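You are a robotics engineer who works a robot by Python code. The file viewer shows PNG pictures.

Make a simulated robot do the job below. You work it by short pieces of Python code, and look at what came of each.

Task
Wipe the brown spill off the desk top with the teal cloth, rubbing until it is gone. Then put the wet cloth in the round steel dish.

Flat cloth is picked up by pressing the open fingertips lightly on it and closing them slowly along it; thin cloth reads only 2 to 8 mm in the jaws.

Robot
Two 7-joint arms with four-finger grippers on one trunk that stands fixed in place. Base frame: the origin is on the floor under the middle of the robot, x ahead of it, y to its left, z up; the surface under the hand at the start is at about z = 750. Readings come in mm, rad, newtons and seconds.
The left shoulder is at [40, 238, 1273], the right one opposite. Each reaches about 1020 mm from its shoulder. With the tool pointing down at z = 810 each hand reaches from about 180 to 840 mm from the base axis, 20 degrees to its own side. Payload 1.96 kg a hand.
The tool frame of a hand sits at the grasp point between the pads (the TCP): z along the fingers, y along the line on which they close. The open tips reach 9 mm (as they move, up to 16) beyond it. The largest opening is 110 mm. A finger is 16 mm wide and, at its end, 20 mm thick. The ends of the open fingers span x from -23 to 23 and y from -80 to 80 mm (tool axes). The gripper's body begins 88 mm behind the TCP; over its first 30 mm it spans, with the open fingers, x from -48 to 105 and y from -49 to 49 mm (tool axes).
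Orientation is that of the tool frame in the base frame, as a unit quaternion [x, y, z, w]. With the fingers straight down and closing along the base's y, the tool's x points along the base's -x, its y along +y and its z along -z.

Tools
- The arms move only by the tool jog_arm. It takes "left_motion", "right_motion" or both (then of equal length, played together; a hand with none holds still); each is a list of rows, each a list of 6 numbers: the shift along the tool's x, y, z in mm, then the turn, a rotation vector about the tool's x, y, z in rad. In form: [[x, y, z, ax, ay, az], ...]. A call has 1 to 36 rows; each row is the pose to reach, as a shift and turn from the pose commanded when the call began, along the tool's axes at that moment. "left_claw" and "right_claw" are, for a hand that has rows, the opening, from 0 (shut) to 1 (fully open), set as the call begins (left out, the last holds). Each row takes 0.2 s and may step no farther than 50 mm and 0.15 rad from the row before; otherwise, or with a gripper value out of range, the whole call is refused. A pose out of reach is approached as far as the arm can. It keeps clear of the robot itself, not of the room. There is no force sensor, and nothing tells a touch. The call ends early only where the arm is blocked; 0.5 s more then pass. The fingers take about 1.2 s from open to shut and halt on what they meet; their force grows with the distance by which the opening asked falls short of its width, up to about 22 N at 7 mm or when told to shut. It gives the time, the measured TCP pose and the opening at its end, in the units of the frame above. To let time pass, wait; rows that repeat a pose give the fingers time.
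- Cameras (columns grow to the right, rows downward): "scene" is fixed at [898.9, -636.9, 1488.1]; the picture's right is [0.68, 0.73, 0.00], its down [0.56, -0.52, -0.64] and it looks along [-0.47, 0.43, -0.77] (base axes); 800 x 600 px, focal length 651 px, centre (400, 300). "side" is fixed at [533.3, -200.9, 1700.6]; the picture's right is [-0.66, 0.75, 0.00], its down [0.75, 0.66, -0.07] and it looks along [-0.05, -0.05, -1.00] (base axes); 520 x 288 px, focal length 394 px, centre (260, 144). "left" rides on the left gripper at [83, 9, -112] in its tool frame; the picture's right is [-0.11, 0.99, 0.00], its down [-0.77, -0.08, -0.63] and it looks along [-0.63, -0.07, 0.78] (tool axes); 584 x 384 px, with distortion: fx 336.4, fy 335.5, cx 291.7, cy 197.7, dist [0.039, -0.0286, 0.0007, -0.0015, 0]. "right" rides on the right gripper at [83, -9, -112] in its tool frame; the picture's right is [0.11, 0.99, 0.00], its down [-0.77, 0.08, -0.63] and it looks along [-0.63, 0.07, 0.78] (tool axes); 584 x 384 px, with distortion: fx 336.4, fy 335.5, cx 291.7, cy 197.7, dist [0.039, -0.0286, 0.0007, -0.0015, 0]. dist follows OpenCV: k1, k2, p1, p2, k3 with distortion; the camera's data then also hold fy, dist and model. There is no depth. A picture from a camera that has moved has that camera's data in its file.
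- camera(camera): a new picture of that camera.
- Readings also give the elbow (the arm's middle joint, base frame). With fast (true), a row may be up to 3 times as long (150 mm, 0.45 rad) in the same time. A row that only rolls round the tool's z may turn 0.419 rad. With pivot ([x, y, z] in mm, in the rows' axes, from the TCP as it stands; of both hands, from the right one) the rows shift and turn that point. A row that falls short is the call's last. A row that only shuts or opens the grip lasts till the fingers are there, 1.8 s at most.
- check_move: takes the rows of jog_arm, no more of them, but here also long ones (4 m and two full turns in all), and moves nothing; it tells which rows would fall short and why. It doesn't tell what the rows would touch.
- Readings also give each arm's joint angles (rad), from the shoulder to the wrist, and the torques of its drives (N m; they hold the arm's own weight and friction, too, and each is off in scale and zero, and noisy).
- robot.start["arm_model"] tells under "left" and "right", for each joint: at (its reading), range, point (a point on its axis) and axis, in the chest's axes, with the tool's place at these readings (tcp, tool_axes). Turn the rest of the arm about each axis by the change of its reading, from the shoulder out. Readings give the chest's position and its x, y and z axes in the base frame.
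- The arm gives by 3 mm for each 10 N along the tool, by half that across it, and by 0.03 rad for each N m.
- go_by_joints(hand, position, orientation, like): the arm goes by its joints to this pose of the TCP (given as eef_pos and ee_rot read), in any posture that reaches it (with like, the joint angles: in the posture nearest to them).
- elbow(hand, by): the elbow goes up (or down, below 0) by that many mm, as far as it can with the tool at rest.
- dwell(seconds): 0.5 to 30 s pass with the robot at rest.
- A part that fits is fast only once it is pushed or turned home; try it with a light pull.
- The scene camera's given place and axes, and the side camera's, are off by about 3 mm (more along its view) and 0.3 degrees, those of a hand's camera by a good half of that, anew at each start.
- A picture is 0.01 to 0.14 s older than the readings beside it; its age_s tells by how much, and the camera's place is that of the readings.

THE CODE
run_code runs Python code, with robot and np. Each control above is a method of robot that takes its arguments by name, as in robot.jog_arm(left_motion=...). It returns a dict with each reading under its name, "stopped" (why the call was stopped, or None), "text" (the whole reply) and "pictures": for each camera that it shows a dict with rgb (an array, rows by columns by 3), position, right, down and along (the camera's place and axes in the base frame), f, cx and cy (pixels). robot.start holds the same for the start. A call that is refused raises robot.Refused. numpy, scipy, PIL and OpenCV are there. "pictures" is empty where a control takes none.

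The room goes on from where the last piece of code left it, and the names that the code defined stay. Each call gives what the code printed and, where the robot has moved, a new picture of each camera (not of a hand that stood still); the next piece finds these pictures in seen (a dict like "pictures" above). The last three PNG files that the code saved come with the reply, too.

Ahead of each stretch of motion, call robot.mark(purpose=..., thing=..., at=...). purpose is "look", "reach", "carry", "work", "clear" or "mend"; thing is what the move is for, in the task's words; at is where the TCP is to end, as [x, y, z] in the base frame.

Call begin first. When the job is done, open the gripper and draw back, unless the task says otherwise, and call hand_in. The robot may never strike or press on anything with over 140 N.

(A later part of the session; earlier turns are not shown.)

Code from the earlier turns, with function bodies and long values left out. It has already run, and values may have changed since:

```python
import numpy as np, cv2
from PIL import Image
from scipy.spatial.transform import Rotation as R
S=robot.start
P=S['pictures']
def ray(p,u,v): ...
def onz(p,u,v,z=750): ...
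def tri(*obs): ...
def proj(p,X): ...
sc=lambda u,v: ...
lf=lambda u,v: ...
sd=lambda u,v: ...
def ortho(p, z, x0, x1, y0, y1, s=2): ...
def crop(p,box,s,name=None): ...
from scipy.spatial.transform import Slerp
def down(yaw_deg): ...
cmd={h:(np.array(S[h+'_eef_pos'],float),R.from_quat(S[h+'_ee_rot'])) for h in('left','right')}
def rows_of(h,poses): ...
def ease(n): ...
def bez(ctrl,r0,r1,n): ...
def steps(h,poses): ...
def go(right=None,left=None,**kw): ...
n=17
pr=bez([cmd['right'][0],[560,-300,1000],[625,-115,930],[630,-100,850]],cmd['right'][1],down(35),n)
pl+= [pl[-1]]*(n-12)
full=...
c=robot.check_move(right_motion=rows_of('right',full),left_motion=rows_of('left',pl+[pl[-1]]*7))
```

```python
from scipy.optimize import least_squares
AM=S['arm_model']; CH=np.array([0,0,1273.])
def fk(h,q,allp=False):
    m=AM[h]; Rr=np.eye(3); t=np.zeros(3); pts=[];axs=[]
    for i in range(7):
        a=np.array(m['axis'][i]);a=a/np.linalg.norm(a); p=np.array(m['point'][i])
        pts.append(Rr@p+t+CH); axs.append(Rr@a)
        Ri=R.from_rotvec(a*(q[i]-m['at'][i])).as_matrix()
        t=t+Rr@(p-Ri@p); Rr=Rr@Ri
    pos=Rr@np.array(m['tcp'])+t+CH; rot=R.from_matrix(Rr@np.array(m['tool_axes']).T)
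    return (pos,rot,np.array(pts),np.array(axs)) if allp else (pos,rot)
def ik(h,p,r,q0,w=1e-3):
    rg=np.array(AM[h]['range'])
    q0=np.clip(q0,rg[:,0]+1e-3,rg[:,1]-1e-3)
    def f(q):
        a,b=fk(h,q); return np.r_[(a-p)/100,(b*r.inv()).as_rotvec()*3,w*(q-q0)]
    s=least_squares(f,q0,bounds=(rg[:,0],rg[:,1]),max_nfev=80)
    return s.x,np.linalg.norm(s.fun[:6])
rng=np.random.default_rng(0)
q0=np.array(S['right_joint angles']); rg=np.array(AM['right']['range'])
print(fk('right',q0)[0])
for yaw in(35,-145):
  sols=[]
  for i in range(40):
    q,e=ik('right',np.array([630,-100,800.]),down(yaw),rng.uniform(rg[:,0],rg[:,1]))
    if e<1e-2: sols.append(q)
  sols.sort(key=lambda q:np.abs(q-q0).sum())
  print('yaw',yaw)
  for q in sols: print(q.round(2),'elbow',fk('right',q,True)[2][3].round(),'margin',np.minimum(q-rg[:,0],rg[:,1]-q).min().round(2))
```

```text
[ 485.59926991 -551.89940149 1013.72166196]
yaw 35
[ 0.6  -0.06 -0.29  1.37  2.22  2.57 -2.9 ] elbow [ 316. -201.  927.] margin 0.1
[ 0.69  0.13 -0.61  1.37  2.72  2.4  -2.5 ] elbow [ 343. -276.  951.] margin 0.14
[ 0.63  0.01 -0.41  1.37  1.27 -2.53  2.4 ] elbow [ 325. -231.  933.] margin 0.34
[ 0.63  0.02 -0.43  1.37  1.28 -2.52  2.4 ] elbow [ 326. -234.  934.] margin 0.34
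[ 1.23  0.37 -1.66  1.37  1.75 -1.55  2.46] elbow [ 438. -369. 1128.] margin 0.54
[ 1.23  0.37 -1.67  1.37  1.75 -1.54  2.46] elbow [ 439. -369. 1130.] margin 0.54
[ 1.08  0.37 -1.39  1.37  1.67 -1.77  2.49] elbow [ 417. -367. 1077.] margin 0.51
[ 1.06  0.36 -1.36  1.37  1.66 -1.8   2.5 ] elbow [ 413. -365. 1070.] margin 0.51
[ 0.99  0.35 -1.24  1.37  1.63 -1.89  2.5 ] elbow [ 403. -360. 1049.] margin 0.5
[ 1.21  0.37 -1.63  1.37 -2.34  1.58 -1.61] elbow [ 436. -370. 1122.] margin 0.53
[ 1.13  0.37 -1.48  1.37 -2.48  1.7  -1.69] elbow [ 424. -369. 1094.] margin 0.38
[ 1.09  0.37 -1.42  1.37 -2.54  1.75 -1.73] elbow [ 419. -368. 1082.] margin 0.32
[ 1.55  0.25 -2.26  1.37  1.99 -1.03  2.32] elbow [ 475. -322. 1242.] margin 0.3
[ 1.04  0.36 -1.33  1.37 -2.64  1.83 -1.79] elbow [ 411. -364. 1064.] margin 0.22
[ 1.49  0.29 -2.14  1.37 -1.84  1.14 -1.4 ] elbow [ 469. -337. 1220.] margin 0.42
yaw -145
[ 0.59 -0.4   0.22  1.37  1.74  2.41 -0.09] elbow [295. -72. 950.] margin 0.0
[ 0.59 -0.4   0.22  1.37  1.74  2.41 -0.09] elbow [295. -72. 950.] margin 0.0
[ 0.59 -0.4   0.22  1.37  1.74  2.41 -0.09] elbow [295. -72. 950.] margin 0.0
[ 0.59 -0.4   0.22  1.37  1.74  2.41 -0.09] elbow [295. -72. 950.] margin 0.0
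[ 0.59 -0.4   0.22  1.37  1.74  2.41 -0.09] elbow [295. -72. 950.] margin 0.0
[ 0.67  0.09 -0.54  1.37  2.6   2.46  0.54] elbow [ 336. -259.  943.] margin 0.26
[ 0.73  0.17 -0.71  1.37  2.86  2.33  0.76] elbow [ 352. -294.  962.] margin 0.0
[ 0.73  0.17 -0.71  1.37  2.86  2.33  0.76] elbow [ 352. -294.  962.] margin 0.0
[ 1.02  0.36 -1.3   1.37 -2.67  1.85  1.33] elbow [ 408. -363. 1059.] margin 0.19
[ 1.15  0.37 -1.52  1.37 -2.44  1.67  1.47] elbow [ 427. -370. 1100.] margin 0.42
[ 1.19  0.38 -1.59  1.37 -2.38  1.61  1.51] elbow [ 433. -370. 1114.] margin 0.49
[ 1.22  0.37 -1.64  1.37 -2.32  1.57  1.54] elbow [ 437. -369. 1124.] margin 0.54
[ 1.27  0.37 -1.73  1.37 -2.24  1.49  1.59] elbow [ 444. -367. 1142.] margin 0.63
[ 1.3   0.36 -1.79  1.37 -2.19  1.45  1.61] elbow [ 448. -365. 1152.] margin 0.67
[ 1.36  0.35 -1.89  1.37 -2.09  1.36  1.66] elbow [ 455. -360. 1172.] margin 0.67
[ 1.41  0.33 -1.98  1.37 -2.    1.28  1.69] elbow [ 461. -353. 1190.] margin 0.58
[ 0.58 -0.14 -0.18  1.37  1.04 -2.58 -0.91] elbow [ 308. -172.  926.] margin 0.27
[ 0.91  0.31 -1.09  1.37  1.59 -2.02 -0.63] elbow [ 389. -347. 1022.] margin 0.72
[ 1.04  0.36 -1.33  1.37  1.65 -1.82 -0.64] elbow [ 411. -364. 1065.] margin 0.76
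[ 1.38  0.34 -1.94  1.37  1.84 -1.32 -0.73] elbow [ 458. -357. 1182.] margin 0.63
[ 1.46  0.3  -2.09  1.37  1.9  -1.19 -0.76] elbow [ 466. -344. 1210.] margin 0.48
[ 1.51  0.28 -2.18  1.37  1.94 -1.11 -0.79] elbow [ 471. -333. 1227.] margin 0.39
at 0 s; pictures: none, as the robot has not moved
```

```python
tgt=np.array([630,-100,860.])
cands={'A':(35,[1.2,0.37,-1.63,1.37,-2.34,1.58,-1.61]),'A2':(35,[1.49,0.29,-2.14,1.37,-1.84,1.14,-1.4]),'B':(-145,[1.15,0.37,-1.52,1.37,-2.44,1.67,1.47]),
'C':(-145,[0.91,0.31,-1.09,1.37,1.59,-2.02,-0.63]),'C2':(35,[0.99,0.35,-1.24,1.37,1.63,-1.89,2.5]),'D':(-145,[0.67,0.09,-0.54,1.37,2.5,2.46,0.44]),'E':(35,[0.69,0.13,-0.61,1.37,2.5,2.4,-2.6])}
Q={}
for k,(yaw,q) in cands.items():
    q,e=ik('right',tgt,down(yaw),np.array(q)); Q[k]=q
    path=[fk('right',q0+(q-q0)*t,True) for t in np.linspace(0,1,21)]
    ps=np.array([p[0] for p in path]); d=(ps[-1]-ps[0]);d/=np.linalg.norm(d)
    dev=np.linalg.norm(np.cross(ps-ps[0],d),axis=1).max()
    tilt=max(np.degrees(np.arccos(-p[1].as_matrix()[2,2])) for p in path)
    print(k,q.round(2),round(e,4),'dev',dev.round(),'minz',ps[:,2].min().round(),'tilt',round(tilt),'elbow minz',min(p[2][3][2] for p in path).round())
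    qq=q
    for p in ([630,-100,770],[630,-100,820],[590,-170,800],[545,-232,765],[500,-180,765],[500,-290,765],[590,-290,765],[565,-380,850],[565,-478,850],[565,-478,790]):
        qq,e=ik('right',np.array(p,float),down(yaw),qq,1e-2)
        print('    ',p,qq.round(2),round(e,3),fk('right',qq,True)[2][3].round())
```

```text
A [ 1.29  0.4  -1.62  1.46 -2.31  1.67 -1.6 ] 0.0 dev 611.0 minz 860.0 tilt 98 elbow minz 1129.0
     [630, -100, 770] [ 1.17  0.36 -1.63  1.31 -2.35  1.54 -1.62] 0.0 [ 431. -362. 1103.]
     [630, -100, 820] [ 1.24  0.39 -1.62  1.4  -2.33  1.61 -1.6 ] 0.0 [ 439. -374. 1133.]
     [590, -170, 800] [ 1.19  0.56 -1.63  1.57 -2.36  1.57 -1.57] 0.0 [ 404. -444. 1126.]
     [545, -232, 765] [ 1.11  0.7  -1.65  1.68 -2.41  1.49 -1.55] 0.0 [ 362. -499. 1112.]
     [500, -180, 765] [ 1.09  0.65 -1.67  1.82 -2.51  1.55 -1.39] 0.0 [ 368. -481. 1099.]
     [500, -290, 765] [ 1.08  0.86 -1.66  1.82 -2.43  1.45 -1.55] 0.0 [ 317. -551. 1123.]
     [590, -290, 765] [ 1.13  0.73 -1.62  1.52 -2.31  1.44 -1.74] 0.0 [ 357. -510. 1122.]
     [565, -380, 850] [ 1.25  0.96 -1.62  1.68 -2.24  1.53 -1.87] 0.0 [ 305. -582. 1182.]
     [565, -478, 850] [ 1.24  1.07 -1.61  1.56 -2.16  1.48 -2.09] 0.0 [ 268. -611. 1194.]
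     [565, -478, 790] [ 1.14  1.02 -1.61  1.47 -2.15  1.36 -2.07] 0.0 [ 276. -598. 1163.]
A2 [ 1.58  0.32 -2.12  1.46 -1.83  1.22 -1.41] 0.0 dev 699.0 minz 860.0 tilt 101 elbow minz 1129.0
     [630, -100, 770] [ 1.43  0.27 -2.13  1.31 -1.86  1.12 -1.41] 0.0 [ 467. -331. 1195.]
     [630, -100, 820] [ 1.52  0.3  -2.12  1.4  -1.85  1.17 -1.4 ] 0.0 [ 469. -343. 1232.]
     [590, -170, 800] [ 1.51  0.46 -2.17  1.57 -1.94  1.11 -1.33] 0.0 [ 447. -410. 1231.]
     [545, -232, 765] [ 1.47  0.59 -2.22  1.68 -2.05  1.03 -1.27] 0.0 [ 418. -463. 1216.]
     [500, -180, 765] [ 1.45  0.54 -2.21  1.82 -2.19  1.09 -1.05] 0.0 [ 429. -441. 1207.]
     [500, -290, 765] [ 1.49  0.74 -2.27  1.82 -2.14  1.01 -1.24] 0.0 [ 382. -517. 1224.]
     [590, -290, 765] [ 1.46  0.64 -2.19  1.52 -1.92  1.03 -1.53] 0.0 [ 406. -482. 1213.]
     [565, -380, 850] [ 1.65  0.87 -2.24  1.68 -1.89  1.12 -1.68] 0.0 [ 347. -559. 1276.]
     [565, -478, 850] [ 1.66  0.99 -2.26  1.56 -1.81  1.12 -1.95] 0.0 [ 306. -594. 1274.]
     [565, -478, 790] [ 1.52  0.94 -2.24  1.47 -1.79  1.01 -1.93] 0.0 [ 321. -580. 1239.]
B [ 1.23  0.4  -1.52  1.46 -2.41  1.76  1.48] 0.0 dev 593.0 minz 860.0 tilt 97 elbow minz 1129.0
     [630, -100, 770] [ 1.11  0.36 -1.52  1.31 -2.45  1.62  1.47] 0.0 [ 422. -362. 1084.]
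     [630, -100, 820] [ 1.18  0.39 -1.52  1.4  -2.43  1.7   1.48] 0.0 [ 431. -374. 1112.]
     [590, -170, 800] [ 1.12  0.56 -1.52  1.57 -2.46  1.66  1.5 ] 0.0 [ 395. -444. 1104.]
     [545, -232, 765] [ 1.03  0.7  -1.53  1.68 -2.49  1.58  1.52] 0.0 [ 350. -499. 1091.]
     [500, -180, 765] [ 1.01  0.66 -1.55  1.81 -2.58  1.64  1.67] 0.0 [ 355. -482. 1076.]
     [500, -290, 765] [ 0.99  0.86 -1.53  1.82 -2.49  1.54  1.53] 0.0 [ 304. -552. 1103.]
     [590, -290, 765] [ 1.06  0.73 -1.5   1.52 -2.39  1.52  1.34] 0.0 [ 347. -509. 1103.]
     [565, -380, 850] [ 1.16  0.96 -1.48  1.68 -2.32  1.61  1.22] 0.0 [ 298. -582. 1163.]
     [565, -478, 850] [ 1.15  1.07 -1.47  1.56 -2.23  1.55  1.02] 0.0 [ 262. -610. 1177.]
     [565, -478, 790] [ 1.05  1.02 -1.47  1.47 -2.23  1.43  1.03] 0.0 [ 268. -597. 1147.]
C [ 1.    0.35 -1.12  1.46  1.74 -2.13 -0.5 ] 0.0 dev 681.0 minz 860.0 tilt 157 elbow minz 1055.0
     [630, -100, 770] [ 0.89  0.3  -1.12  1.31  1.52 -1.93 -0.7 ] 0.0 [ 385. -342. 1014.]
     [630, -100, 820] [ 0.96  0.34 -1.14  1.4   1.65 -2.03 -0.59] 0.0 [ 398. -356. 1039.]
     [590, -170, 800] [ 0.87  0.5  -1.12  1.57  1.63 -2.   -0.61] 0.0 [ 358. -425. 1026.]
     [545, -232, 765] [ 0.76  0.64 -1.09  1.68  1.56 -1.91 -0.69] 0.0 [ 306. -480. 1013.]
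     [500, -180, 765] [ 0.74  0.61 -1.15  1.82  1.55 -1.96 -0.49] 0.0 [ 306. -466. 1000.]
     [500, -290, 765] [ 0.68  0.8  -1.06  1.82  1.55 -1.85 -0.72] 0.0 [ 259. -535. 1027.]
     [590, -290, 765] [ 0.78  0.67 -1.04  1.52  1.57 -1.85 -0.9 ] 0.0 [ 310. -489. 1026.]
     [565, -380, 850] [ 0.84  0.9  -1.    1.68  1.76 -1.93 -0.9 ] 0.0 [ 275. -566. 1087.]
     [565, -478, 850] [ 0.8   1.   -0.92  1.56  1.77 -1.86 -1.16] 0.0 [ 242. -596. 1104.]
     [565, -478, 790] [ 0.72  0.94 -0.92  1.47  1.66 -1.74 -1.25] 0.0 [ 241. -581. 1075.]
C2 [ 1.08  0.38 -1.26  1.46  1.77 -1.99  2.61] 0.0 dev 708.0 minz 860.0 tilt 160 elbow minz 1084.0
     [630, -100, 770] [ 0.97  0.33 -1.26  1.31  1.57 -1.82  2.44] 0.0 [ 399. -353. 1038.]
     [630, -100, 820] [ 1.04  0.36 -1.28  1.4   1.68 -1.91  2.54] 0.0 [ 411. -366. 1065.]
     [590, -170, 800] [ 0.96  0.53 -1.27  1.57  1.65 -1.87  2.52] 0.0 [ 372. -436. 1054.]
     [545, -232, 765] [ 0.86  0.68 -1.25  1.68  1.57 -1.78  2.46] 0.0 [ 322. -491. 1042.]
     [500, -180, 765] [ 0.84  0.64 -1.31  1.82  1.55 -1.84  2.66] 0.0 [ 325. -475. 1029.]
     [500, -290, 765] [ 0.79  0.83 -1.24  1.82  1.55 -1.73  2.42] 0.0 [ 276. -545. 1056.]
     [590, -290, 765] [ 0.88  0.7  -1.2   1.52  1.59 -1.73  2.24] 0.0 [ 323. -500. 1054.]
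     [565, -380, 850] [ 0.95  0.93 -1.17  1.68  1.77 -1.81  2.22] 0.0 [ 282. -575. 1114.]
     [565, -478, 850] [ 0.91  1.03 -1.1   1.56  1.79 -1.74  1.97] 0.0 [ 248. -603. 1130.]
     [565, -478, 790] [ 0.83  0.98 -1.1   1.47  1.68 -1.63  1.88] 0.0 [ 249. -590. 1101.]
D [ 0.75  0.14 -0.6   1.46  2.55  2.68  0.47] 0.0 dev 258.0 minz 860.0 tilt 33 elbow minz 969.0
     [630, -100, 770] [ 0.62  0.04 -0.46  1.31  2.56  2.37  0.53] 0.0 [ 322. -240.  930.]
     [630, -100, 820] [ 0.69  0.1  -0.55  1.4   2.57  2.54  0.51] 0.0 [ 343. -265.  950.]
     [590, -170, 800] [ 0.58  0.24 -0.52  1.57  2.61  2.56  0.47] 0.0 [ 301. -328.  925.]
     [545, -232, 765] [ 0.43  0.33 -0.43  1.68  2.65  2.5   0.45] 0.0 [ 242. -369.  900.]
     [500, -180, 765] [ 0.38  0.31 -0.52  1.81  2.58  2.58  0.53] 0.0 [ 224. -358.  887.]
     [500, -290, 765] [ 0.31  0.44 -0.35  1.82  2.7   2.51  0.42] 0.0 [ 194. -418.  897.]
     [590, -290, 765] [ 0.49  0.35 -0.34  1.52  2.71  2.4   0.36] 0.0 [ 265. -379.  917.]
     [565, -380, 850] [ 0.53  0.6  -0.34  1.68  2.83  2.59  0.28] 0.0 [ 253. -478.  967.]
     [565, -478, 850] [ 0.49  0.66 -0.18  1.56  2.86  2.52  0.11] 0.0 [ 236. -505.  977.]
     [565, -478, 790] [ 0.43  0.57 -0.11  1.47  2.85  2.36  0.12] 0.0 [ 227. -474.  947.]
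E [ 0.76  0.15 -0.63  1.46  2.62  2.64 -2.62] 0.0 dev 267.0 minz 860.0 tilt 34 elbow minz 973.0
     [630, -100, 770] [ 0.63  0.06 -0.51  1.31  2.62  2.34 -2.56] 0.0 [ 326. -250.  934.]
     [630, -100, 820] [ 0.7   0.12 -0.59  1.4   2.64  2.51 -2.58] 0.0 [ 347. -273.  954.]
     [590, -170, 800] [ 0.59  0.26 -0.55  1.57  2.67  2.53 -2.61] 0.0 [ 304. -336.  930.]
     [545, -232, 765] [ 0.44  0.36 -0.46  1.68  2.71  2.46 -2.63] 0.0 [ 245. -378.  905.]
     [500, -180, 765] [ 0.39  0.33 -0.56  1.82  2.64  2.55 -2.55] 0.0 [ 228. -367.  892.]
     [500, -290, 765] [ 0.32  0.47 -0.38  1.82  2.76  2.47 -2.66] 0.0 [ 196. -427.  903.]
     [590, -290, 765] [ 0.5   0.37 -0.38  1.52  2.77  2.37 -2.72] 0.0 [ 267. -389.  922.]
     [565, -380, 850] [ 0.53  0.61 -0.35  1.68  2.86  2.57 -2.84] 0.0 [ 254. -482.  969.]
     [565, -478, 850] [ 0.49  0.66 -0.2   1.57  2.86  2.51 -3.  ] 0.066 [ 235. -505.  977.]
     [565, -478, 790] [ 0.43  0.58 -0.13  1.47  2.86  2.35 -3.  ] 0.018 [ 227. -476.  948.]
at 0 s; pictures: none, as the robot has not moved
```

```python
print(c.keys())
def chk(right,left=None):
    a={'right_motion':rows_of('right',right)}
    if left:
        left=left+[left[-1]]*(len(right)-len(left)); a['left_motion']=rows_of('left',left[:len(right)])
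    return robot.check_move(**a)['text']
pl=bez([cmd['left'][0],[590,210,1013]],cmd['left'][1],down(20),12)
for yaw in (35,65,90):
  for name,ctrl in {'low':[[500,-500,830],[540,-400,830],[630,-100,830]],'low2':[[500,-500,820],[540,-350,800],[630,-100,815]],'far':[[600,-500,830],[660,-400,830],[630,-100,830]]}.items():
    pr=bez([cmd['right'][0]]+ctrl,cmd['right'][1],down(yaw),20)
    print(yaw,name,chk(pr+[(np.array([630,-100,770.]),down(yaw))],pl))
```

```text
dict_keys(['stopped', 'text', 'right hand would fall short', 'pictures'])
35 low right hand would fall short: row 14, 15, 16, 17, 18, 19, 20, 21 (row 14: joint 2, 3 at its end (1 is at the shoulder); short by 36.0 mm and 0.035 rad; no clear posture reaches the last pose from here; it does with the tool turned by [0.052, 0.262, 0.0] rad about the base axes)
35 low2 right hand would fall short: row 19, 20, 21 (row 19: the arm would meet the robot's body; short by 12.0 mm and 0.017 rad; no clear posture reaches the last pose from here; it does with the tool turned by [0.052, 0.262, 0.0] rad about the base axes)
35 far right hand would fall short: row 21 (row 21: the arm would meet the robot's body; short by 57.0 mm and 0.0 rad; no clear posture reaches the last pose from here; it does with the tool turned by [0.052, 0.262, 0.0] rad about the base axes)
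65 low right hand would fall short: row 14, 15, 16, 17, 18, 19, 20, 21 (row 14: joint 2, 3 at its end (1 is at the shoulder); short by 36.0 mm and 0.0 rad; no clear posture reaches the last pose from here; it does with the tool turned by [0.105, 0.244, 0.0] rad about the base axes)
65 low2 every row is in reach
65 far every row is in reach
90 low right hand would fall short: row 14, 15, 16, 17, 18, 19, 20, 21 (row 14: joint 2, 3 at its end (1 is at the shoulder); short by 36.0 mm and 0.035 rad; no clear posture reaches the last pose from here; it does with the tool turned by [0.0, 0.262, 0.0] rad about the base axes)
90 low2 every row is in reach
90 far every row is in reach
at 0 s; pictures: scene, side
```

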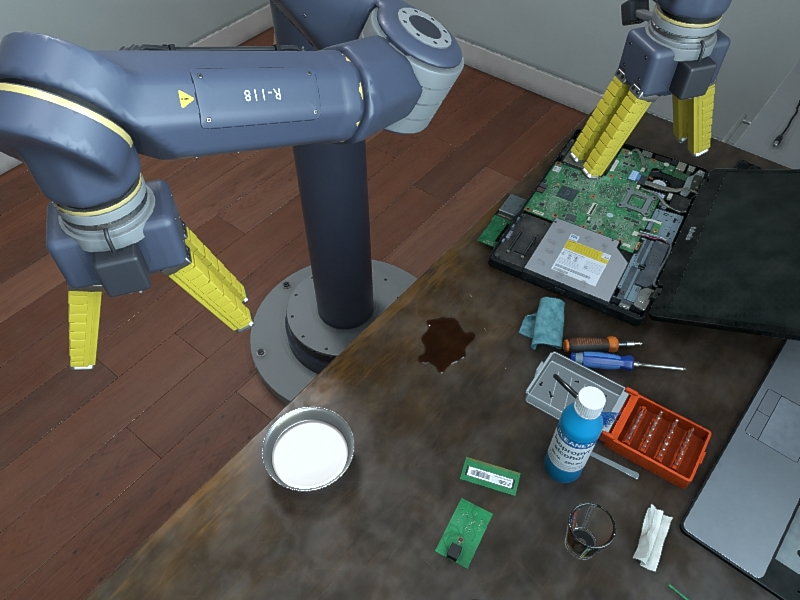

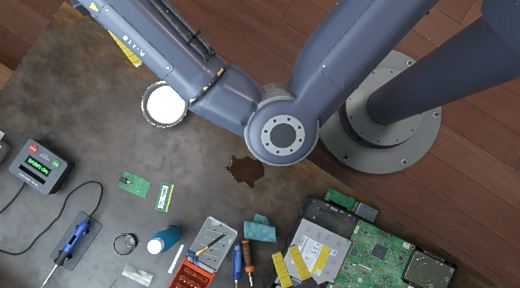

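```python
print('cap',tri((P['scene'],591,398),sd(122,882)))
print('bottle base',onz(*sd(222,808),752))
th=np.linspace(0,2*np.pi,60)
# dish rim fit
def fit_circle(obs,x0):
    def f(x):
        out=[]
        for p,pts in obs:
            for u,v in pts:
                X=onz(p,u,v,x[2]); out.append(np.hypot(X[0]-x[0],X[1]-x[1])-x[3])
        return out
    s=least_squares(f,x0); return s.x.round(1),np.abs(s.fun).max().round(1)
print('dish',fit_circle([(P['scene'],[(262,451),(354,446),(310,406),(305,491)]),(P['right'],[(333,88),(443,68),(398,24),(378,132)]),(P['side'],[(141,105),(164,127.5),(187.5,106)])],[565,-478,780,55]))
later=[[630,-100,770],[630,-100,830],[590,-170,820],[545,-232,765],[500,-180,765],[500,-290,765],[590,-290,765],[590,-180,765],[565,-300,850],[565,-478,850],[565,-478,790],[565,-478,900]]
for name,ctrl in {'mid':[[540,-420,880],[600,-230,860],[630,-100,850]],'low':[[500,-500,830],[540,-400,830],[630,-100,840]],'far':[[580,-480,860],[620,-330,840],[630,-100,840]],'hi':[[560,-300,1000],[625,-115,930],[630,-100,850]]}.items():
    pr=bez([cmd['right'][0]]+ctrl,cmd['right'][1],down(215),22)
    print(name,steps('right',pr),chk(pr+[(np.array(p,float),down(215)) for p in later],pl))
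```

```text
cap (array([ 779.3, -259.8,  917.6]), [1.4, 1.4])
bottle base [ 775.7126597  -259.28288423  752.        ]
dish (array([ 561.5, -473.5,  781.7,   55.4]), np.float64(3.2))
mid (np.float64(35.660032998132344), 0.18193207093749214) right hand would fall short: row 14, 15, 16, 17, 18, 19, 20, 21, 22, 23, 24, 25, 26, 27, 28, 30, 31 (row 14: joint 2, 3 at its end (1 is at the shoulder); short by 7.0 mm and 0.035 rad; another posture of the arm reaches the last pose)
low (np.float64(38.89792257441483), 0.18193207093749214) right hand would fall short: row 15, 16, 17, 18, 19, 20, 21, 22, 23, 24, 25, 26, 27, 28, 30, 31 (row 15: joint 2, 3 at its end (1 is at the shoulder); short by 26.0 mm and 0.122 rad; another posture of the arm reaches the last pose)
far (np.float64(37.71466770205998), 0.18193207093749214) right hand would fall short: row 16, 17, 18, 19, 20, 21, 22, 23, 24, 25, 26, 27, 28, 30, 31 (row 16: joint 2, 3 at its end (1 is at the shoulder); short by 35.0 mm and 0.157 rad; another posture of the arm reaches the last pose)
hi (np.float64(36.31113492153503), 0.18193207093749214) right hand would fall short: row 13, 14, 15, 16, 17, 18, 19, 20, 21, 22, 23, 24, 25, 26, 27, 28, 30, 31 (row 13: joint 2, 3 at its end (1 is at the shoulder); short by 38.0 mm and 0.175 rad; another posture of the arm reaches the last pose)
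at 0 s; pictures: scene, side
```

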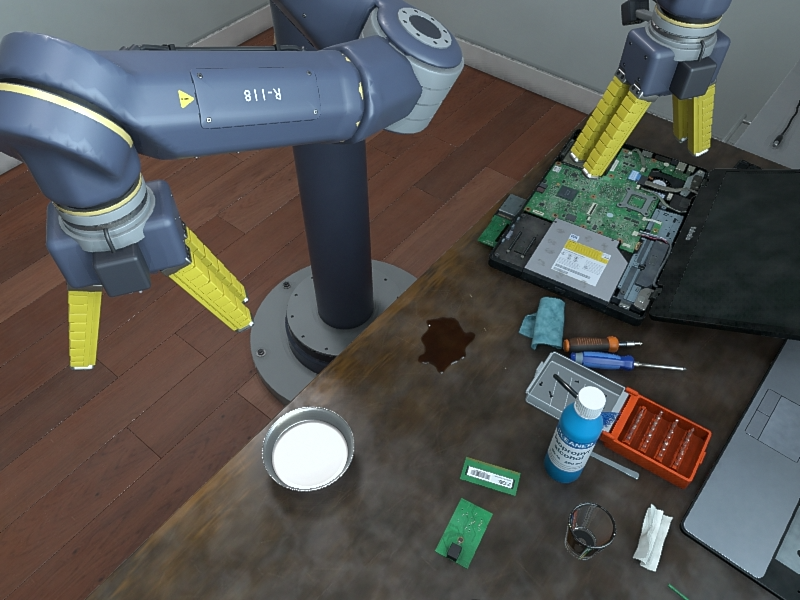

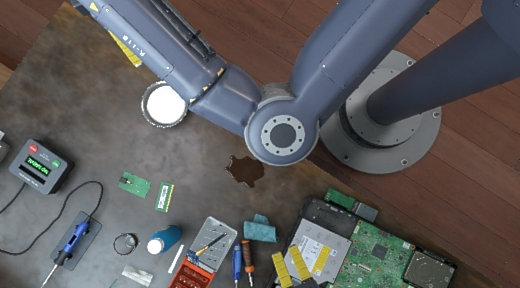

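```python
def path2(ctrl,yaw0,yaw1,n,tilt=(0,0),pw=1.0):
    base=bez(ctrl,down(0),down(0),n); out=[]
    t=np.arange(1,n+1)/n; e=ease(n)
    for (p,_),s,tt in zip(base,e,t):
        sy=(0.5*s+0.5*tt)**pw
        b=np.sin(np.pi*s)
        out.append((p,R.from_rotvec(np.array([tilt[0],tilt[1],0])*b)*down(yaw0+(yaw1-yaw0)*sy)))
    return out
p0=cmd['right'][0]
paths={'mid':[[540,-420,880],[600,-230,860],[630,-100,850]],'low2':[[500,-500,820],[540,-350,800],[630,-100,830]],'far':[[600,-500,830],[660,-400,830],[630,-100,840]],'far2':[[600,-480,860],[640,-330,840],[630,-100,850]]}
for name,ctrl in paths.items():
  for tilt in((0,0),(-0.25,-0.25),(0,-0.35),(-0.35,0)):
    for pw in(1,1.6):
      pr=path2([p0]+ctrl,65,215,24,tilt,pw)
      print(name,tilt,pw,chk(pr+[(np.array(p,float),down(215)) for p in later],pl)[:200])
```

```text
mid (0, 0) 1 right hand would fall short: row 16, 17, 18, 19, 20, 21, 22, 23, 24, 25, 26, 27, 28, 29, 30, 32, 33 (row 16: joint 2, 3 at its end (1 is at the shoulder); short by 27.0 mm and 0.105 rad; another postu
mid (0, 0) 1.6 right hand would fall short: row 16, 17, 18, 19, 20, 21, 22, 23, 24, 25, 26, 27, 28, 29, 30, 32, 33 (row 16: joint 2, 3 at its end (1 is at the shoulder); short by 27.0 mm and 0.14 rad; another postur
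mid (-0.25, -0.25) 1 right hand would fall short: row 20, 21, 22, 23, 24 (row 20: the arm would meet the robot's body; short by 11.0 mm and 0.07 rad; another posture of the arm reaches the last pose)
mid (-0.25, -0.25) 1.6 right hand would fall short: row 20, 21, 22, 23, 24 (row 20: the arm would meet the robot's body; short by 17.0 mm and 0.14 rad; another posture of the arm reaches the last pose)
mid (0, -0.35) 1 right hand would fall short: row 15, 16, 17, 18, 19, 20, 21, 22, 23, 24, 25, 26, 27, 28, 29, 30, 32, 33 (row 15: joint 2, 3 at its end (1 is at the shoulder); short by 28.0 mm and 0.122 rad; another p
mid (0, -0.35) 1.6 right hand would fall short: row 22, 23, 24 (row 22: the arm would meet the robot's body; short by 9.0 mm and 0.122 rad; another posture of the arm reaches the last pose)
mid (-0.35, 0) 1 right hand would fall short: row 13, 14, 15, 16, 17, 18, 19, 20, 21, 22, 23, 24, 25, 26, 27, 28, 29, 30, 32, 33 (row 13: joint 2, 3 at its end (1 is at the shoulder); short by 34.0 mm and 0.14 rad; an
mid (-0.35, 0) 1.6 right hand would fall short: row 14, 15, 16, 17, 18, 19, 20, 21, 22, 23, 24, 25 (row 14: the arm would meet the robot's body; short by 17.0 mm and 0.087 rad; another posture of the arm reaches the las
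low2 (0, 0) 1 right hand would fall short: row 16, 17, 18, 19, 20, 21, 22, 23, 24, 25, 26, 27, 28, 29, 30, 32, 33 (row 16: joint 2, 3 at its end (1 is at the shoulder); short by 12.0 mm and 0.035 rad; another postu
low2 (0, 0) 1.6 right hand would fall short: row 16, 17, 18, 19, 20, 21, 22, 23, 24, 25, 26, 27, 28, 29, 30, 32, 33 (row 16: joint 2, 3 at its end (1 is at the shoulder); short by 14.0 mm and 0.07 rad; another postur
low2 (-0.25, -0.25) 1 every row is in reach
low2 (-0.25, -0.25) 1.6 every row is in reach
low2 (0, -0.35) 1 right hand would fall short: row 15, 16, 17, 18, 19, 20, 21, 22, 23, 24, 25, 26, 27, 28, 29, 30, 32, 33 (row 15: joint 2, 3 at its end (1 is at the shoulder); short by 8.0 mm and 0.035 rad; another po
low2 (0, -0.35) 1.6 right hand would fall short: row 15, 16, 17, 18, 19, 20, 21, 22, 23, 24, 25, 26, 27, 28, 29, 30, 32, 33 (row 15: joint 2, 3 at its end (1 is at the shoulder); short by 10.0 mm and 0.035 rad; another p
low2 (-0.35, 0) 1 every row is in reach
low2 (-0.35, 0) 1.6 every row is in reach
far (0, 0) 1 right hand would fall short: row 18, 19, 20, 21, 22, 23, 24, 25, 26, 27, 28, 29, 30, 32, 33 (row 18: joint 2, 3 at its end (1 is at the shoulder); short by 30.0 mm and 0.122 rad; another posture of th
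far (0, 0) 1.6 every row is in reach
far (-0.25, -0.25) 1 every row is in reach
far (-0.25, -0.25) 1.6 every row is in reach
far (0, -0.35) 1 every row is in reach
far (0, -0.35) 1.6 every row is in reach
far (-0.35, 0) 1 every row is in reach
far (-0.35, 0) 1.6 every row is in reach
far2 (0, 0) 1 right hand would fall short: row 17, 18, 19, 20, 21, 22, 23, 24, 25, 26, 27, 28, 29, 30, 32, 33 (row 17: joint 2, 3 at its end (1 is at the shoulder); short by 13.0 mm and 0.052 rad; another posture o
far2 (0, 0) 1.6 right hand would fall short: row 19, 20, 21, 22, 23, 24 (row 19: the arm would meet the robot's body; short by 10.0 mm and 0.07 rad; another posture of the arm reaches the last pose)
far2 (-0.25, -0.25) 1 right hand would fall short: row 22, 23, 24 (row 22: the arm would meet the robot's body; short by 5.0 mm and 0.035 rad; another posture of the arm reaches the last pose)
far2 (-0.25, -0.25) 1.6 right hand would fall short: row 23, 24 (row 23: the arm would meet the robot's body; short by 9.0 mm and 0.122 rad; another posture of the arm reaches the last pose)
far2 (0, -0.35) 1 right hand would fall short: row 23, 24 (row 23: the arm would meet the robot's body; short by 6.0 mm and 0.07 rad; another posture of the arm reaches the last pose)
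far2 (0, -0.35) 1.6 right hand would fall short: row 23, 24 (row 23: the arm would meet the robot's body; short by 7.0 mm and 0.105 rad; another posture of the arm reaches the last pose)
far2 (-0.35, 0) 1 right hand would fall short: row 20, 21, 22, 23, 24 (row 20: the arm would meet the robot's body; short by 7.0 mm and 0.035 rad; another posture of the arm reaches the last pose)
far2 (-0.35, 0) 1.6 right hand would fall short: row 20, 21, 22, 23, 24 (row 20: the arm would meet the robot's body; short by 7.0 mm and 0.052 rad; another posture of the arm reaches the last pose)
at 0 s; pictures: scene, side
```

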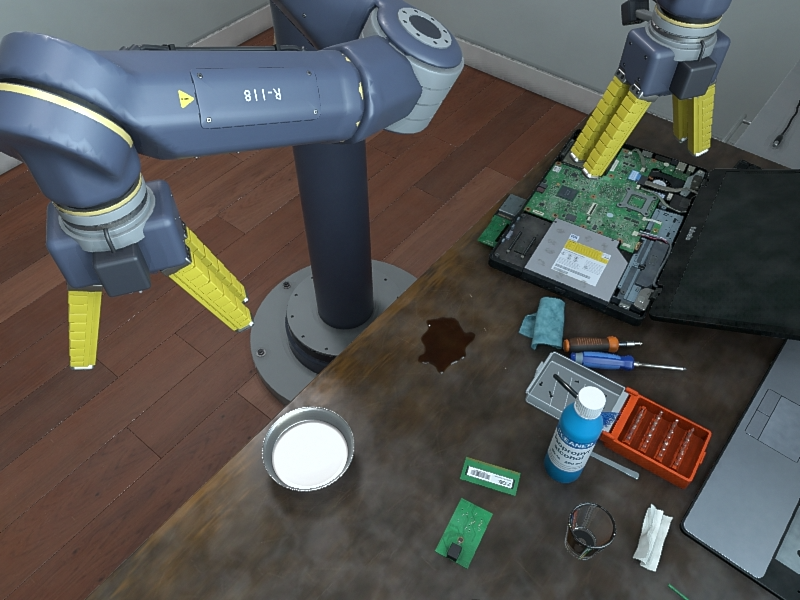

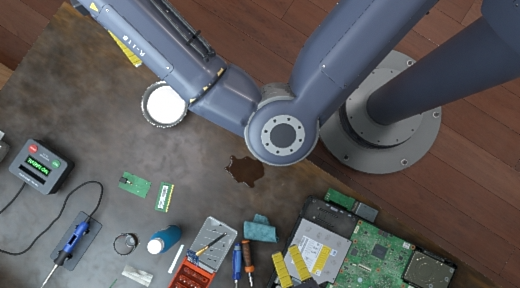

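```python
def hand_pts(p,r):
    pts=[[x,y,z] for x in(-23,23) for y in(-80,80) for z in(16,-40)]+[[x,y,z] for x in(-50,30,115) for y in(-52,0,52) for z in(-88,-120,-160)]
    return p+r.apply(np.array(pts,float))
def clear(path):
    b=min(np.min(np.where(h[:,2]<935,np.hypot(h[:,0]-779,h[:,1]+260)-25,999)) for h in[hand_pts(*x) for x in path])
    z=min(hand_pts(*x)[:,2].min() for x in path)
    return round(b),round(z)
pl=bez([cmd['left'][0],[600,150,1013]],cmd['left'][1],down(10),14)
for name,ctrl in {'m1':[[560,-490,835],[600,-370,825],[630,-99,835]],'m2':[[580,-490,835],[625,-380,830],[630,-99,835]]}.items():
  for tilt in((-0.2,-0.2),(-0.25,-0.25),(-0.3,-0.2)):
      pr=path2([p0]+ctrl,65,215,26,tilt,1.15)
      print(name,tilt,np.round(steps('right',pr),3),clear(pr),chk(pr+[(np.array(p,float),down(215)) for p in later[:10]],pl)[:200])
print(steps('left',pl))
```

```text
m1 (-0.2, -0.2) [32.779  0.135] (57, 798) every row is in reach
m1 (-0.25, -0.25) [32.779  0.136] (58, 794) every row is in reach
m1 (-0.3, -0.2) [32.779  0.136] (58, 794) every row is in reach
m2 (-0.2, -0.2) [33.073  0.135] (48, 800) every row is in reach
m2 (-0.25, -0.25) [33.073  0.136] (48, 796) every row is in reach
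m2 (-0.3, -0.2) [33.073  0.136] (48, 796) every row is in reach
(np.float64(17.712419152887545), 0.104815428331148)
at 0 s; pictures: scene, side
```

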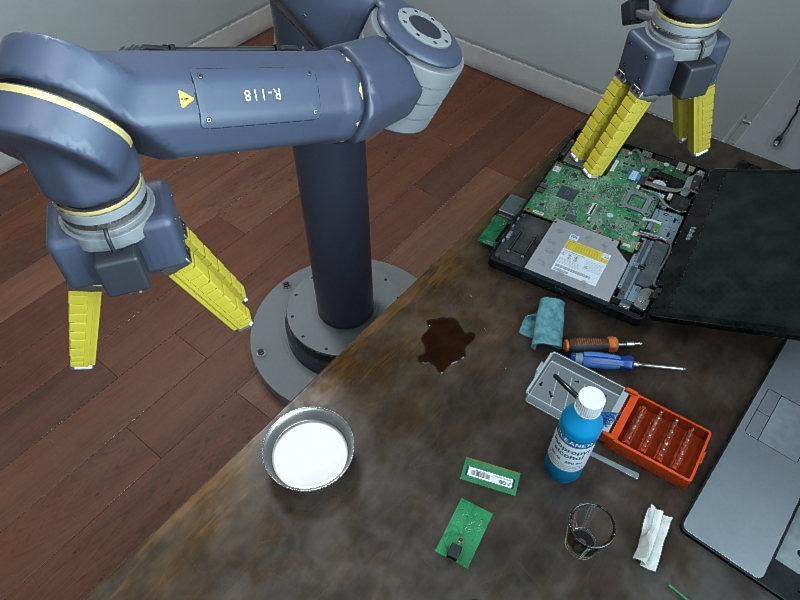

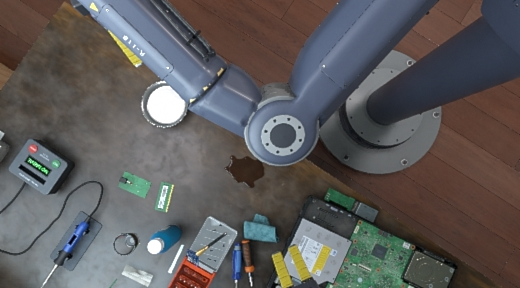

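```python
pr=path2([p0,[560,-490,835],[600,-370,825],[630,-99,835]],65,215,26,(-0.23,-0.22),1.15)
pl2=pl+[pl[-1]]*(26-len(pl))
robot.mark(purpose='reach',thing='teal cloth',at=[630,-99,835])
r=go(right=pr,left=pl2,right_claw=0.58)
print(r['right_joint angles'],r['right_elbow'],r['left_elbow'])
```

```text
t 5.7 stopped None
right [630.6, -100.4, 834.5] cmd [630. -99. 835.] rot err [ 0.  0. -0.] w 64.7 tq [39.56, -3.15, -3.02, 11.94, -0.04, -0.1, 0.09]
left [600.4, 150.9, 1012.0] cmd [ 600.  150. 1013.] rot err [-0.006 -0.     0.004] w 110.1 tq [28.54, 4.48, 12.03, 6.12, 0.56, 0.03, -0.35]
[0.606, -0.192, -0.103, 1.422, 1.794, 2.798, -0.129] [315.5, -152.5, 935.8] [421.1, 423.5, 1137.8]
at 6 s; pictures: scene, right, left, side
```

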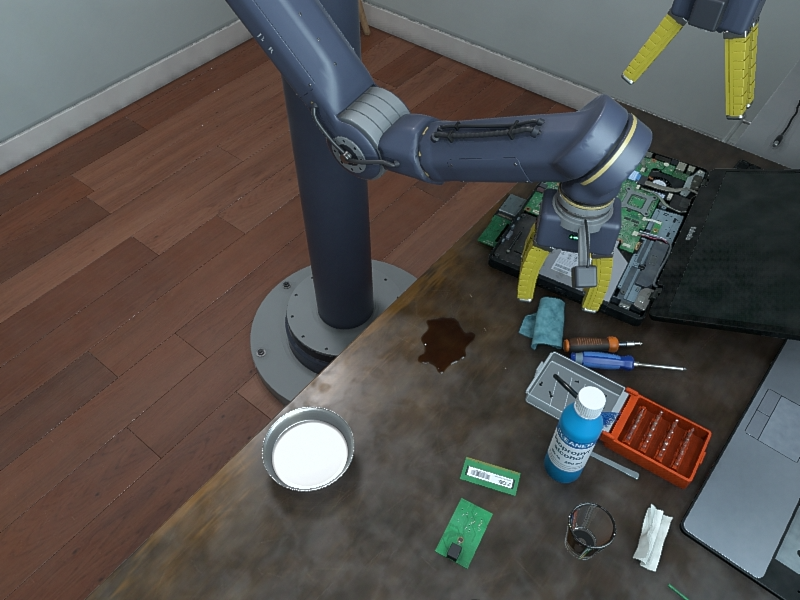

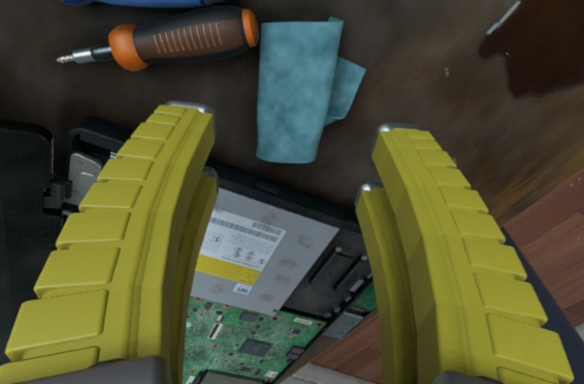

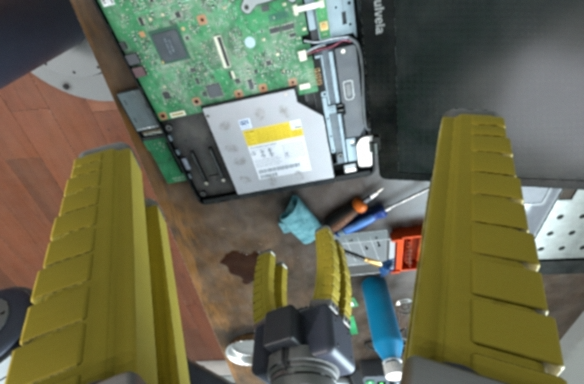

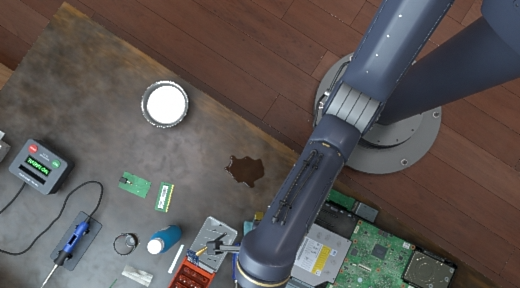

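```python
P1=dict(seen)
crop(P1['right'],(140,0,584,230),3,'a.png')
crop(P1['left'],(200,170,400,320),6,'b.png')
crop(P1['scene'],(490,220,650,370),6,'c.png')
print({k:v for k,v in P1['right'].items() if k!='rgb'})
```

```text
{'position': array([ 685.4, -164. ,  946.4]), 'right': array([-0.7554, -0.6552, -0.001 ]), 'down': array([-0.5097,  0.5867,  0.6294]), 'along': array([-0.4118,  0.4759, -0.7771]), 'f': 336.4, 'cx': 291.7, 'cy': 197.7, 'fy': 335.5, 'dist': array([ 0.039 , -0.0286,  0.0007, -0.0015,  0.    ]), 'model': 'radial', 'age_s': 0.044}
at 6 s; pictures: a.png, b.png, c.png
```

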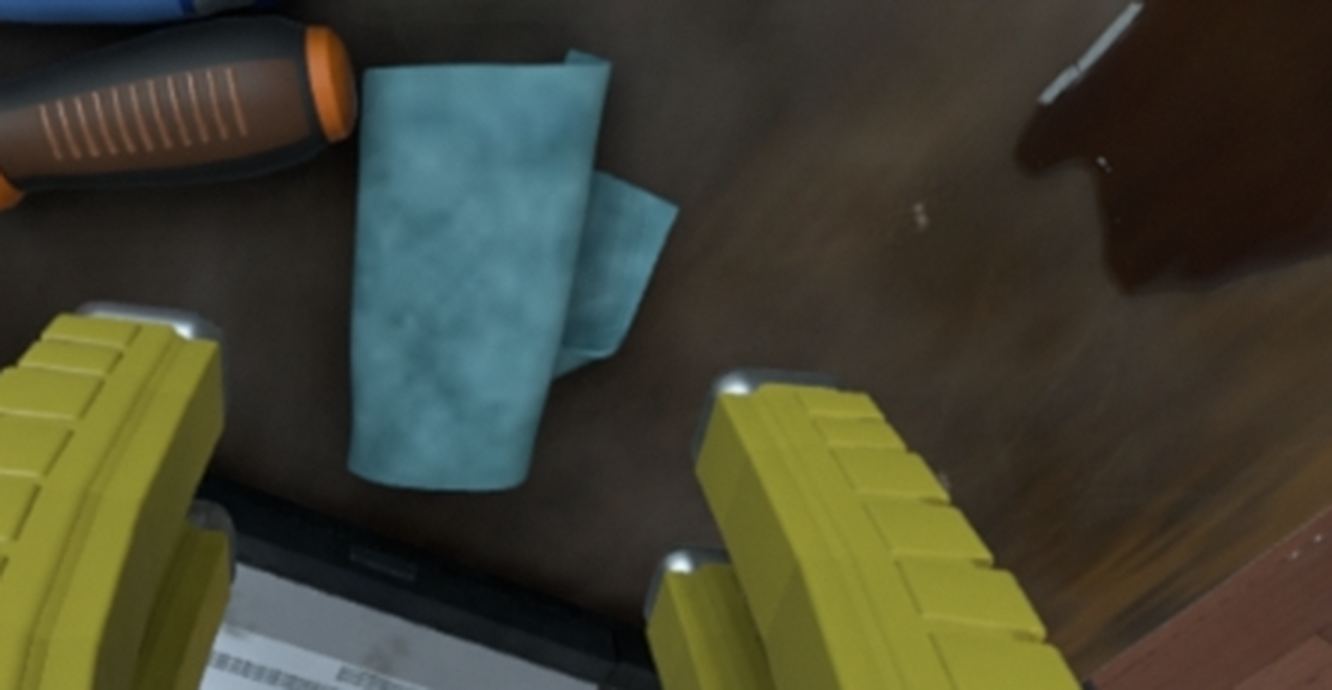

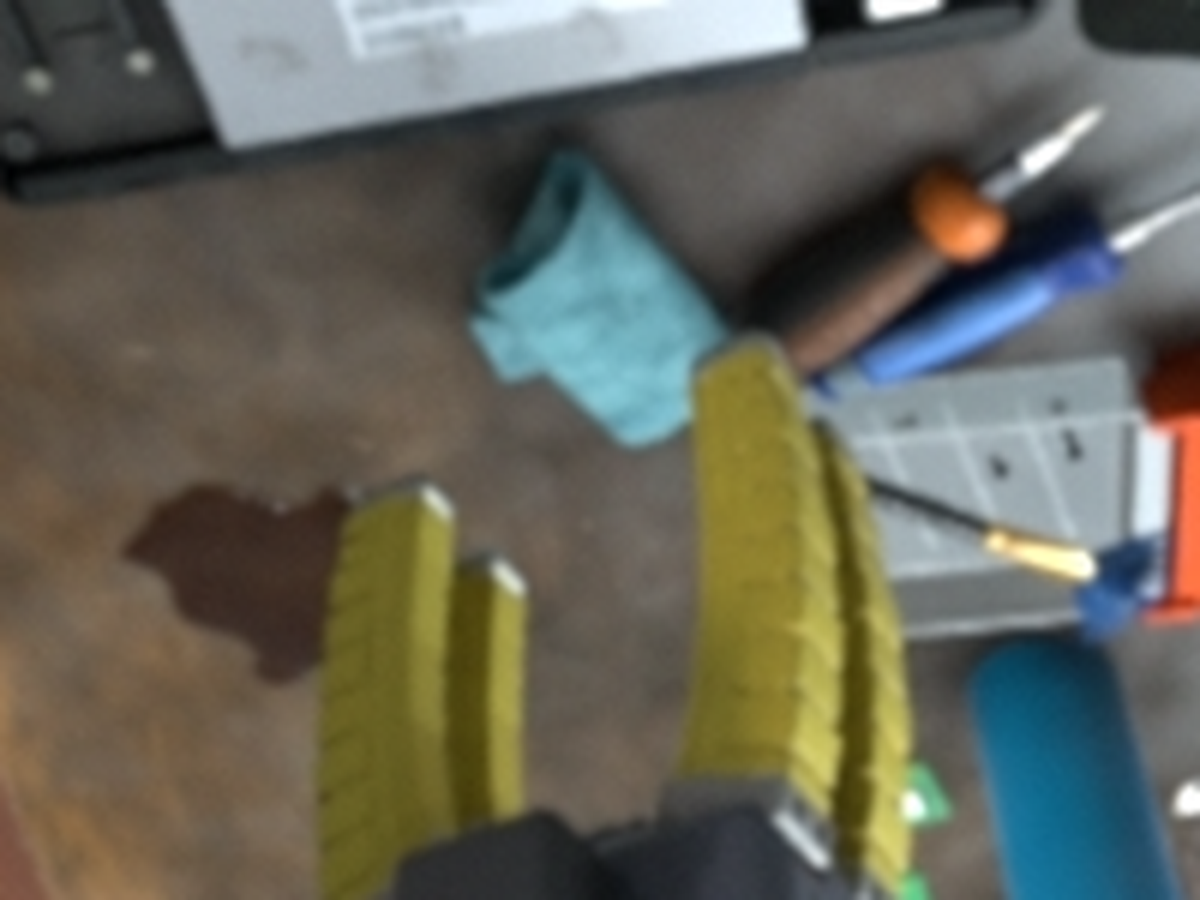

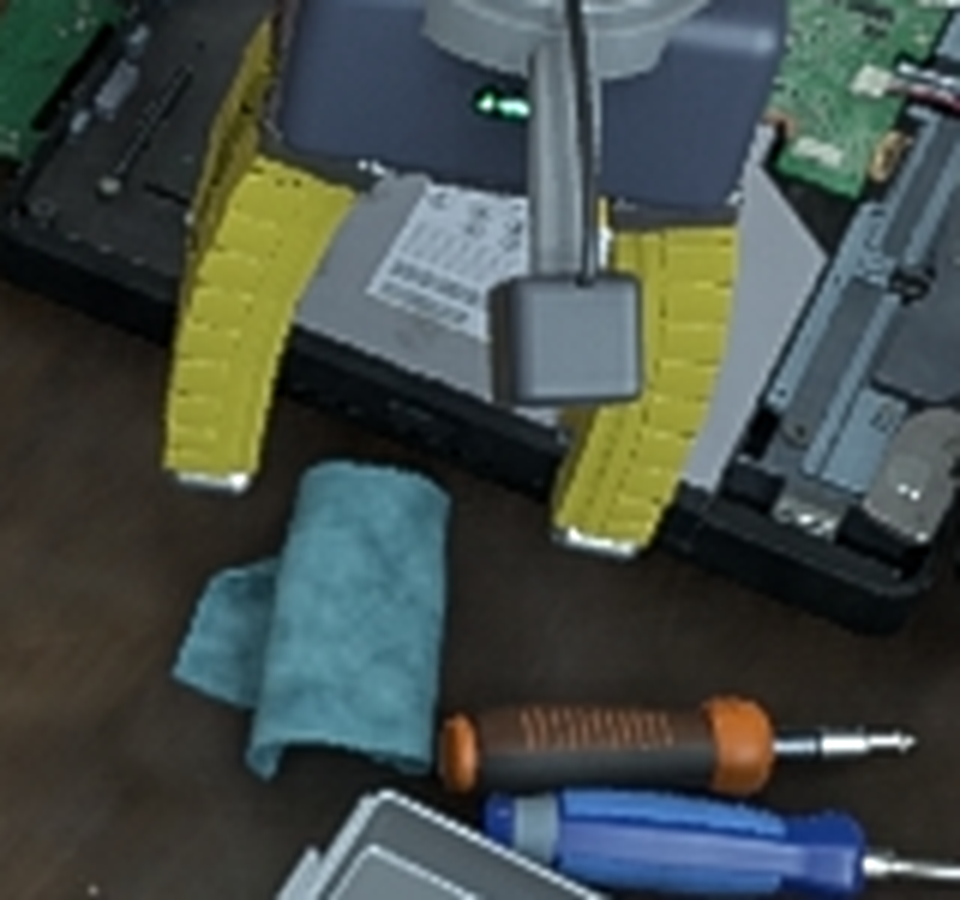

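```python
rt=lambda u,v:(P1['right'],140+u/3-.5,v/3-.5)
l1=lambda u,v:(P1['left'],200+u/6-.5,170+v/6-.5)
s1=lambda u,v:(P1['scene'],490+u/6-.5,220+v/6-.5)
lz=lambda u,v:(P['left'],165+u/10-.5,30+v/10-.5)
A=np.array([np.cos(np.radians(-55)),np.sin(np.radians(-55)),0]);B=np.array([np.cos(np.radians(35)),np.sin(np.radians(35)),0]);C0=np.array([630,-99,0.])
def show(n,*o):
    x,e=tri(*o); print(n,x,e,'a,b',round((x-C0)@A,1),round((x-C0)@B,1))
show('speck',rt(921,215),lf(445,240))
show('speck',rt(921,215),l1(365,443))
show('speck',rt(921,215),sc(340,277),lf(445,240))
show('speck2',rt(941,480),l1(140,350))
show('speck2',sc(283,143),l1(140,350))
show('flapcorner',rt(678,208),lz(108,468))
show('flap2',rt(612,355),lz(210,275))
show('c2',rt(365,70),lz(550,865))
show('c1',rt(610,63),lz(215,775))
show('c3',rt(349,468),lz(775,230))
show('c4',rt(525,480),lz(385,215))
show('top far',rt(440,491),lz(590,285))
show('top near',rt(490,64),lz(370,850))
show('lobe',rt(1018,160),lf(388,262))
show('sd tip',(P1['right'],56,59),l1(1102,107))
show('tip -b far',s1(215,487),l1(470,562))
show('tip',rt(735,380),s1(240,485))
for u,v in[(330,143),(240,180),(130,187),(20,195)]:
    x=onz(*rt(u,v),764); print('sd edge',x.round(1),round((x-C0)@A,1),round((x-C0)@B,1))
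```

```text
speck [ 573.3 -173.4  747.8] [1.4, 1.4] a,b 28.4 -89.1
speck [ 573.2 -173.   748.1] [1.3, 1.3] a,b 28.0 -89.0
speck [ 573.7 -171.6  752.5] [3.0, 2.0, 1.4] a,b 27.2 -87.8
speck2 [ 515.  -142.   746.9] [2.1, 2.1] a,b -30.7 -118.9
speck2 [ 514.8 -138.8  751.9] [0.5, 0.5] a,b -33.5 -117.2
flapcorner [ 610.8 -144.   750.7] [1.4, 1.4] a,b 25.8 -41.5
flap2 [ 600.9 -117.1  757.7] [1.9, 1.9] a,b -1.9 -34.2
c2 [ 670.  -126.7  763.1] [2.3, 2.3] a,b 45.6 16.9
c1 [ 641.3 -153.2  761.8] [1.2, 1.2] a,b 50.9 -21.8
c3 [626.5 -63.2 762.1] [1.5, 1.5] a,b -31.3 17.7
c4 [603.1 -91.5 776.1] [1.2, 1.2] a,b -21.6 -17.7
top far [616.7 -78.7 778.6] [0.6, 0.6] a,b -24.3 0.7
top near [ 656.4 -141.2  767.4] [1.8, 1.8] a,b 49.7 -2.6
lobe [ 569.3 -190.7  748.9] [1.2, 1.2] a,b 40.3 -102.3
sd tip [741.2 -39.4 758.7] [1.7, 1.7] a,b 15.0 125.3
tip -b far [ 603.6 -136.4  817.8] [2.6, 2.6] a,b 15.5 -43.1
tip [ 616.8 -141.3  828.7] [2.2, 2.2] a,b 27.1 -35.1
sd edge [ 669.8 -113.   764. ] 34.3 24.5
sd edge [677.9 -97.8 764. ] 26.5 39.9
sd edge [691.6 -84.2 764. ] 23.2 58.9
sd edge [705.3 -70.4 764. ] 19.8 78.0
at 6 s; pictures: none, as the robot has not moved
```

```python
G=C0-3.5*A-1.5*B+np.array([0.,1.0,774.])
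print(G)
pr=bez([cmd['right'][0],[G[0],G[1],815],G],down(215),down(215),7)
print(chk(pr))
robot.mark(purpose='reach',thing='teal cloth',at=G.round(1).tolist())
r=go(right=pr,right_claw=0.51)
print(r['right_joint angles'])
```

```text
[626.76375441 -95.9933325  774.        ]
every row is in reach
t 7.6 stopped None
right [627.7, -96.3, 772.8] cmd [626.8 -96.  774. ] rot err [-0.002  0.001 -0.   ] w 57.3 tq [37.19, -3.49, -2.8, 13.14, 0.16, -0.05, -0.06]
[0.553, -0.204, -0.084, 1.325, 2.073, 2.429, 0.166]
at 8 s; pictures: scene, right, side
```

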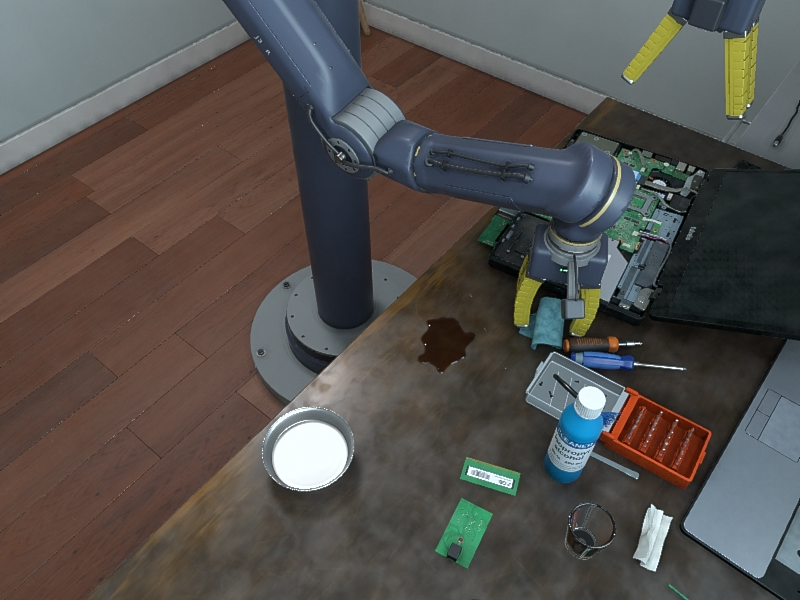

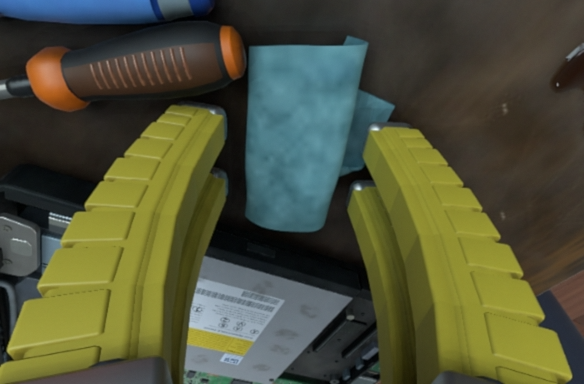

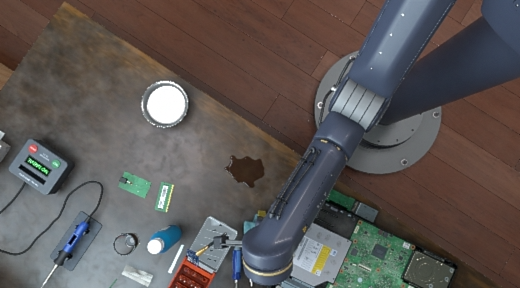

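```python
P2=dict(seen)
r=go(right=[cmd['right']],right_claw=0.0)
lp=robot.camera(camera='left')['pictures']['left']
crop(lp,(230,170,390,290),6,'a.png')
crop(r['pictures']['scene'] if 'scene' in r['pictures'] else robot.camera(camera='scene')['pictures']['scene'],(490,240,630,370),7,'b.png')
```

```text
t 9.1 stopped None
right [627.8, -96.6, 772.7] cmd [626.8 -96.  774. ] rot err [ 0.  0. -0.] w 0.6 tq [38.37, -3.72, -2.51, 13.06, 0.07, -0.04, 0.09]
at 9 s; pictures: scene, right, side, a.png, b.png
```

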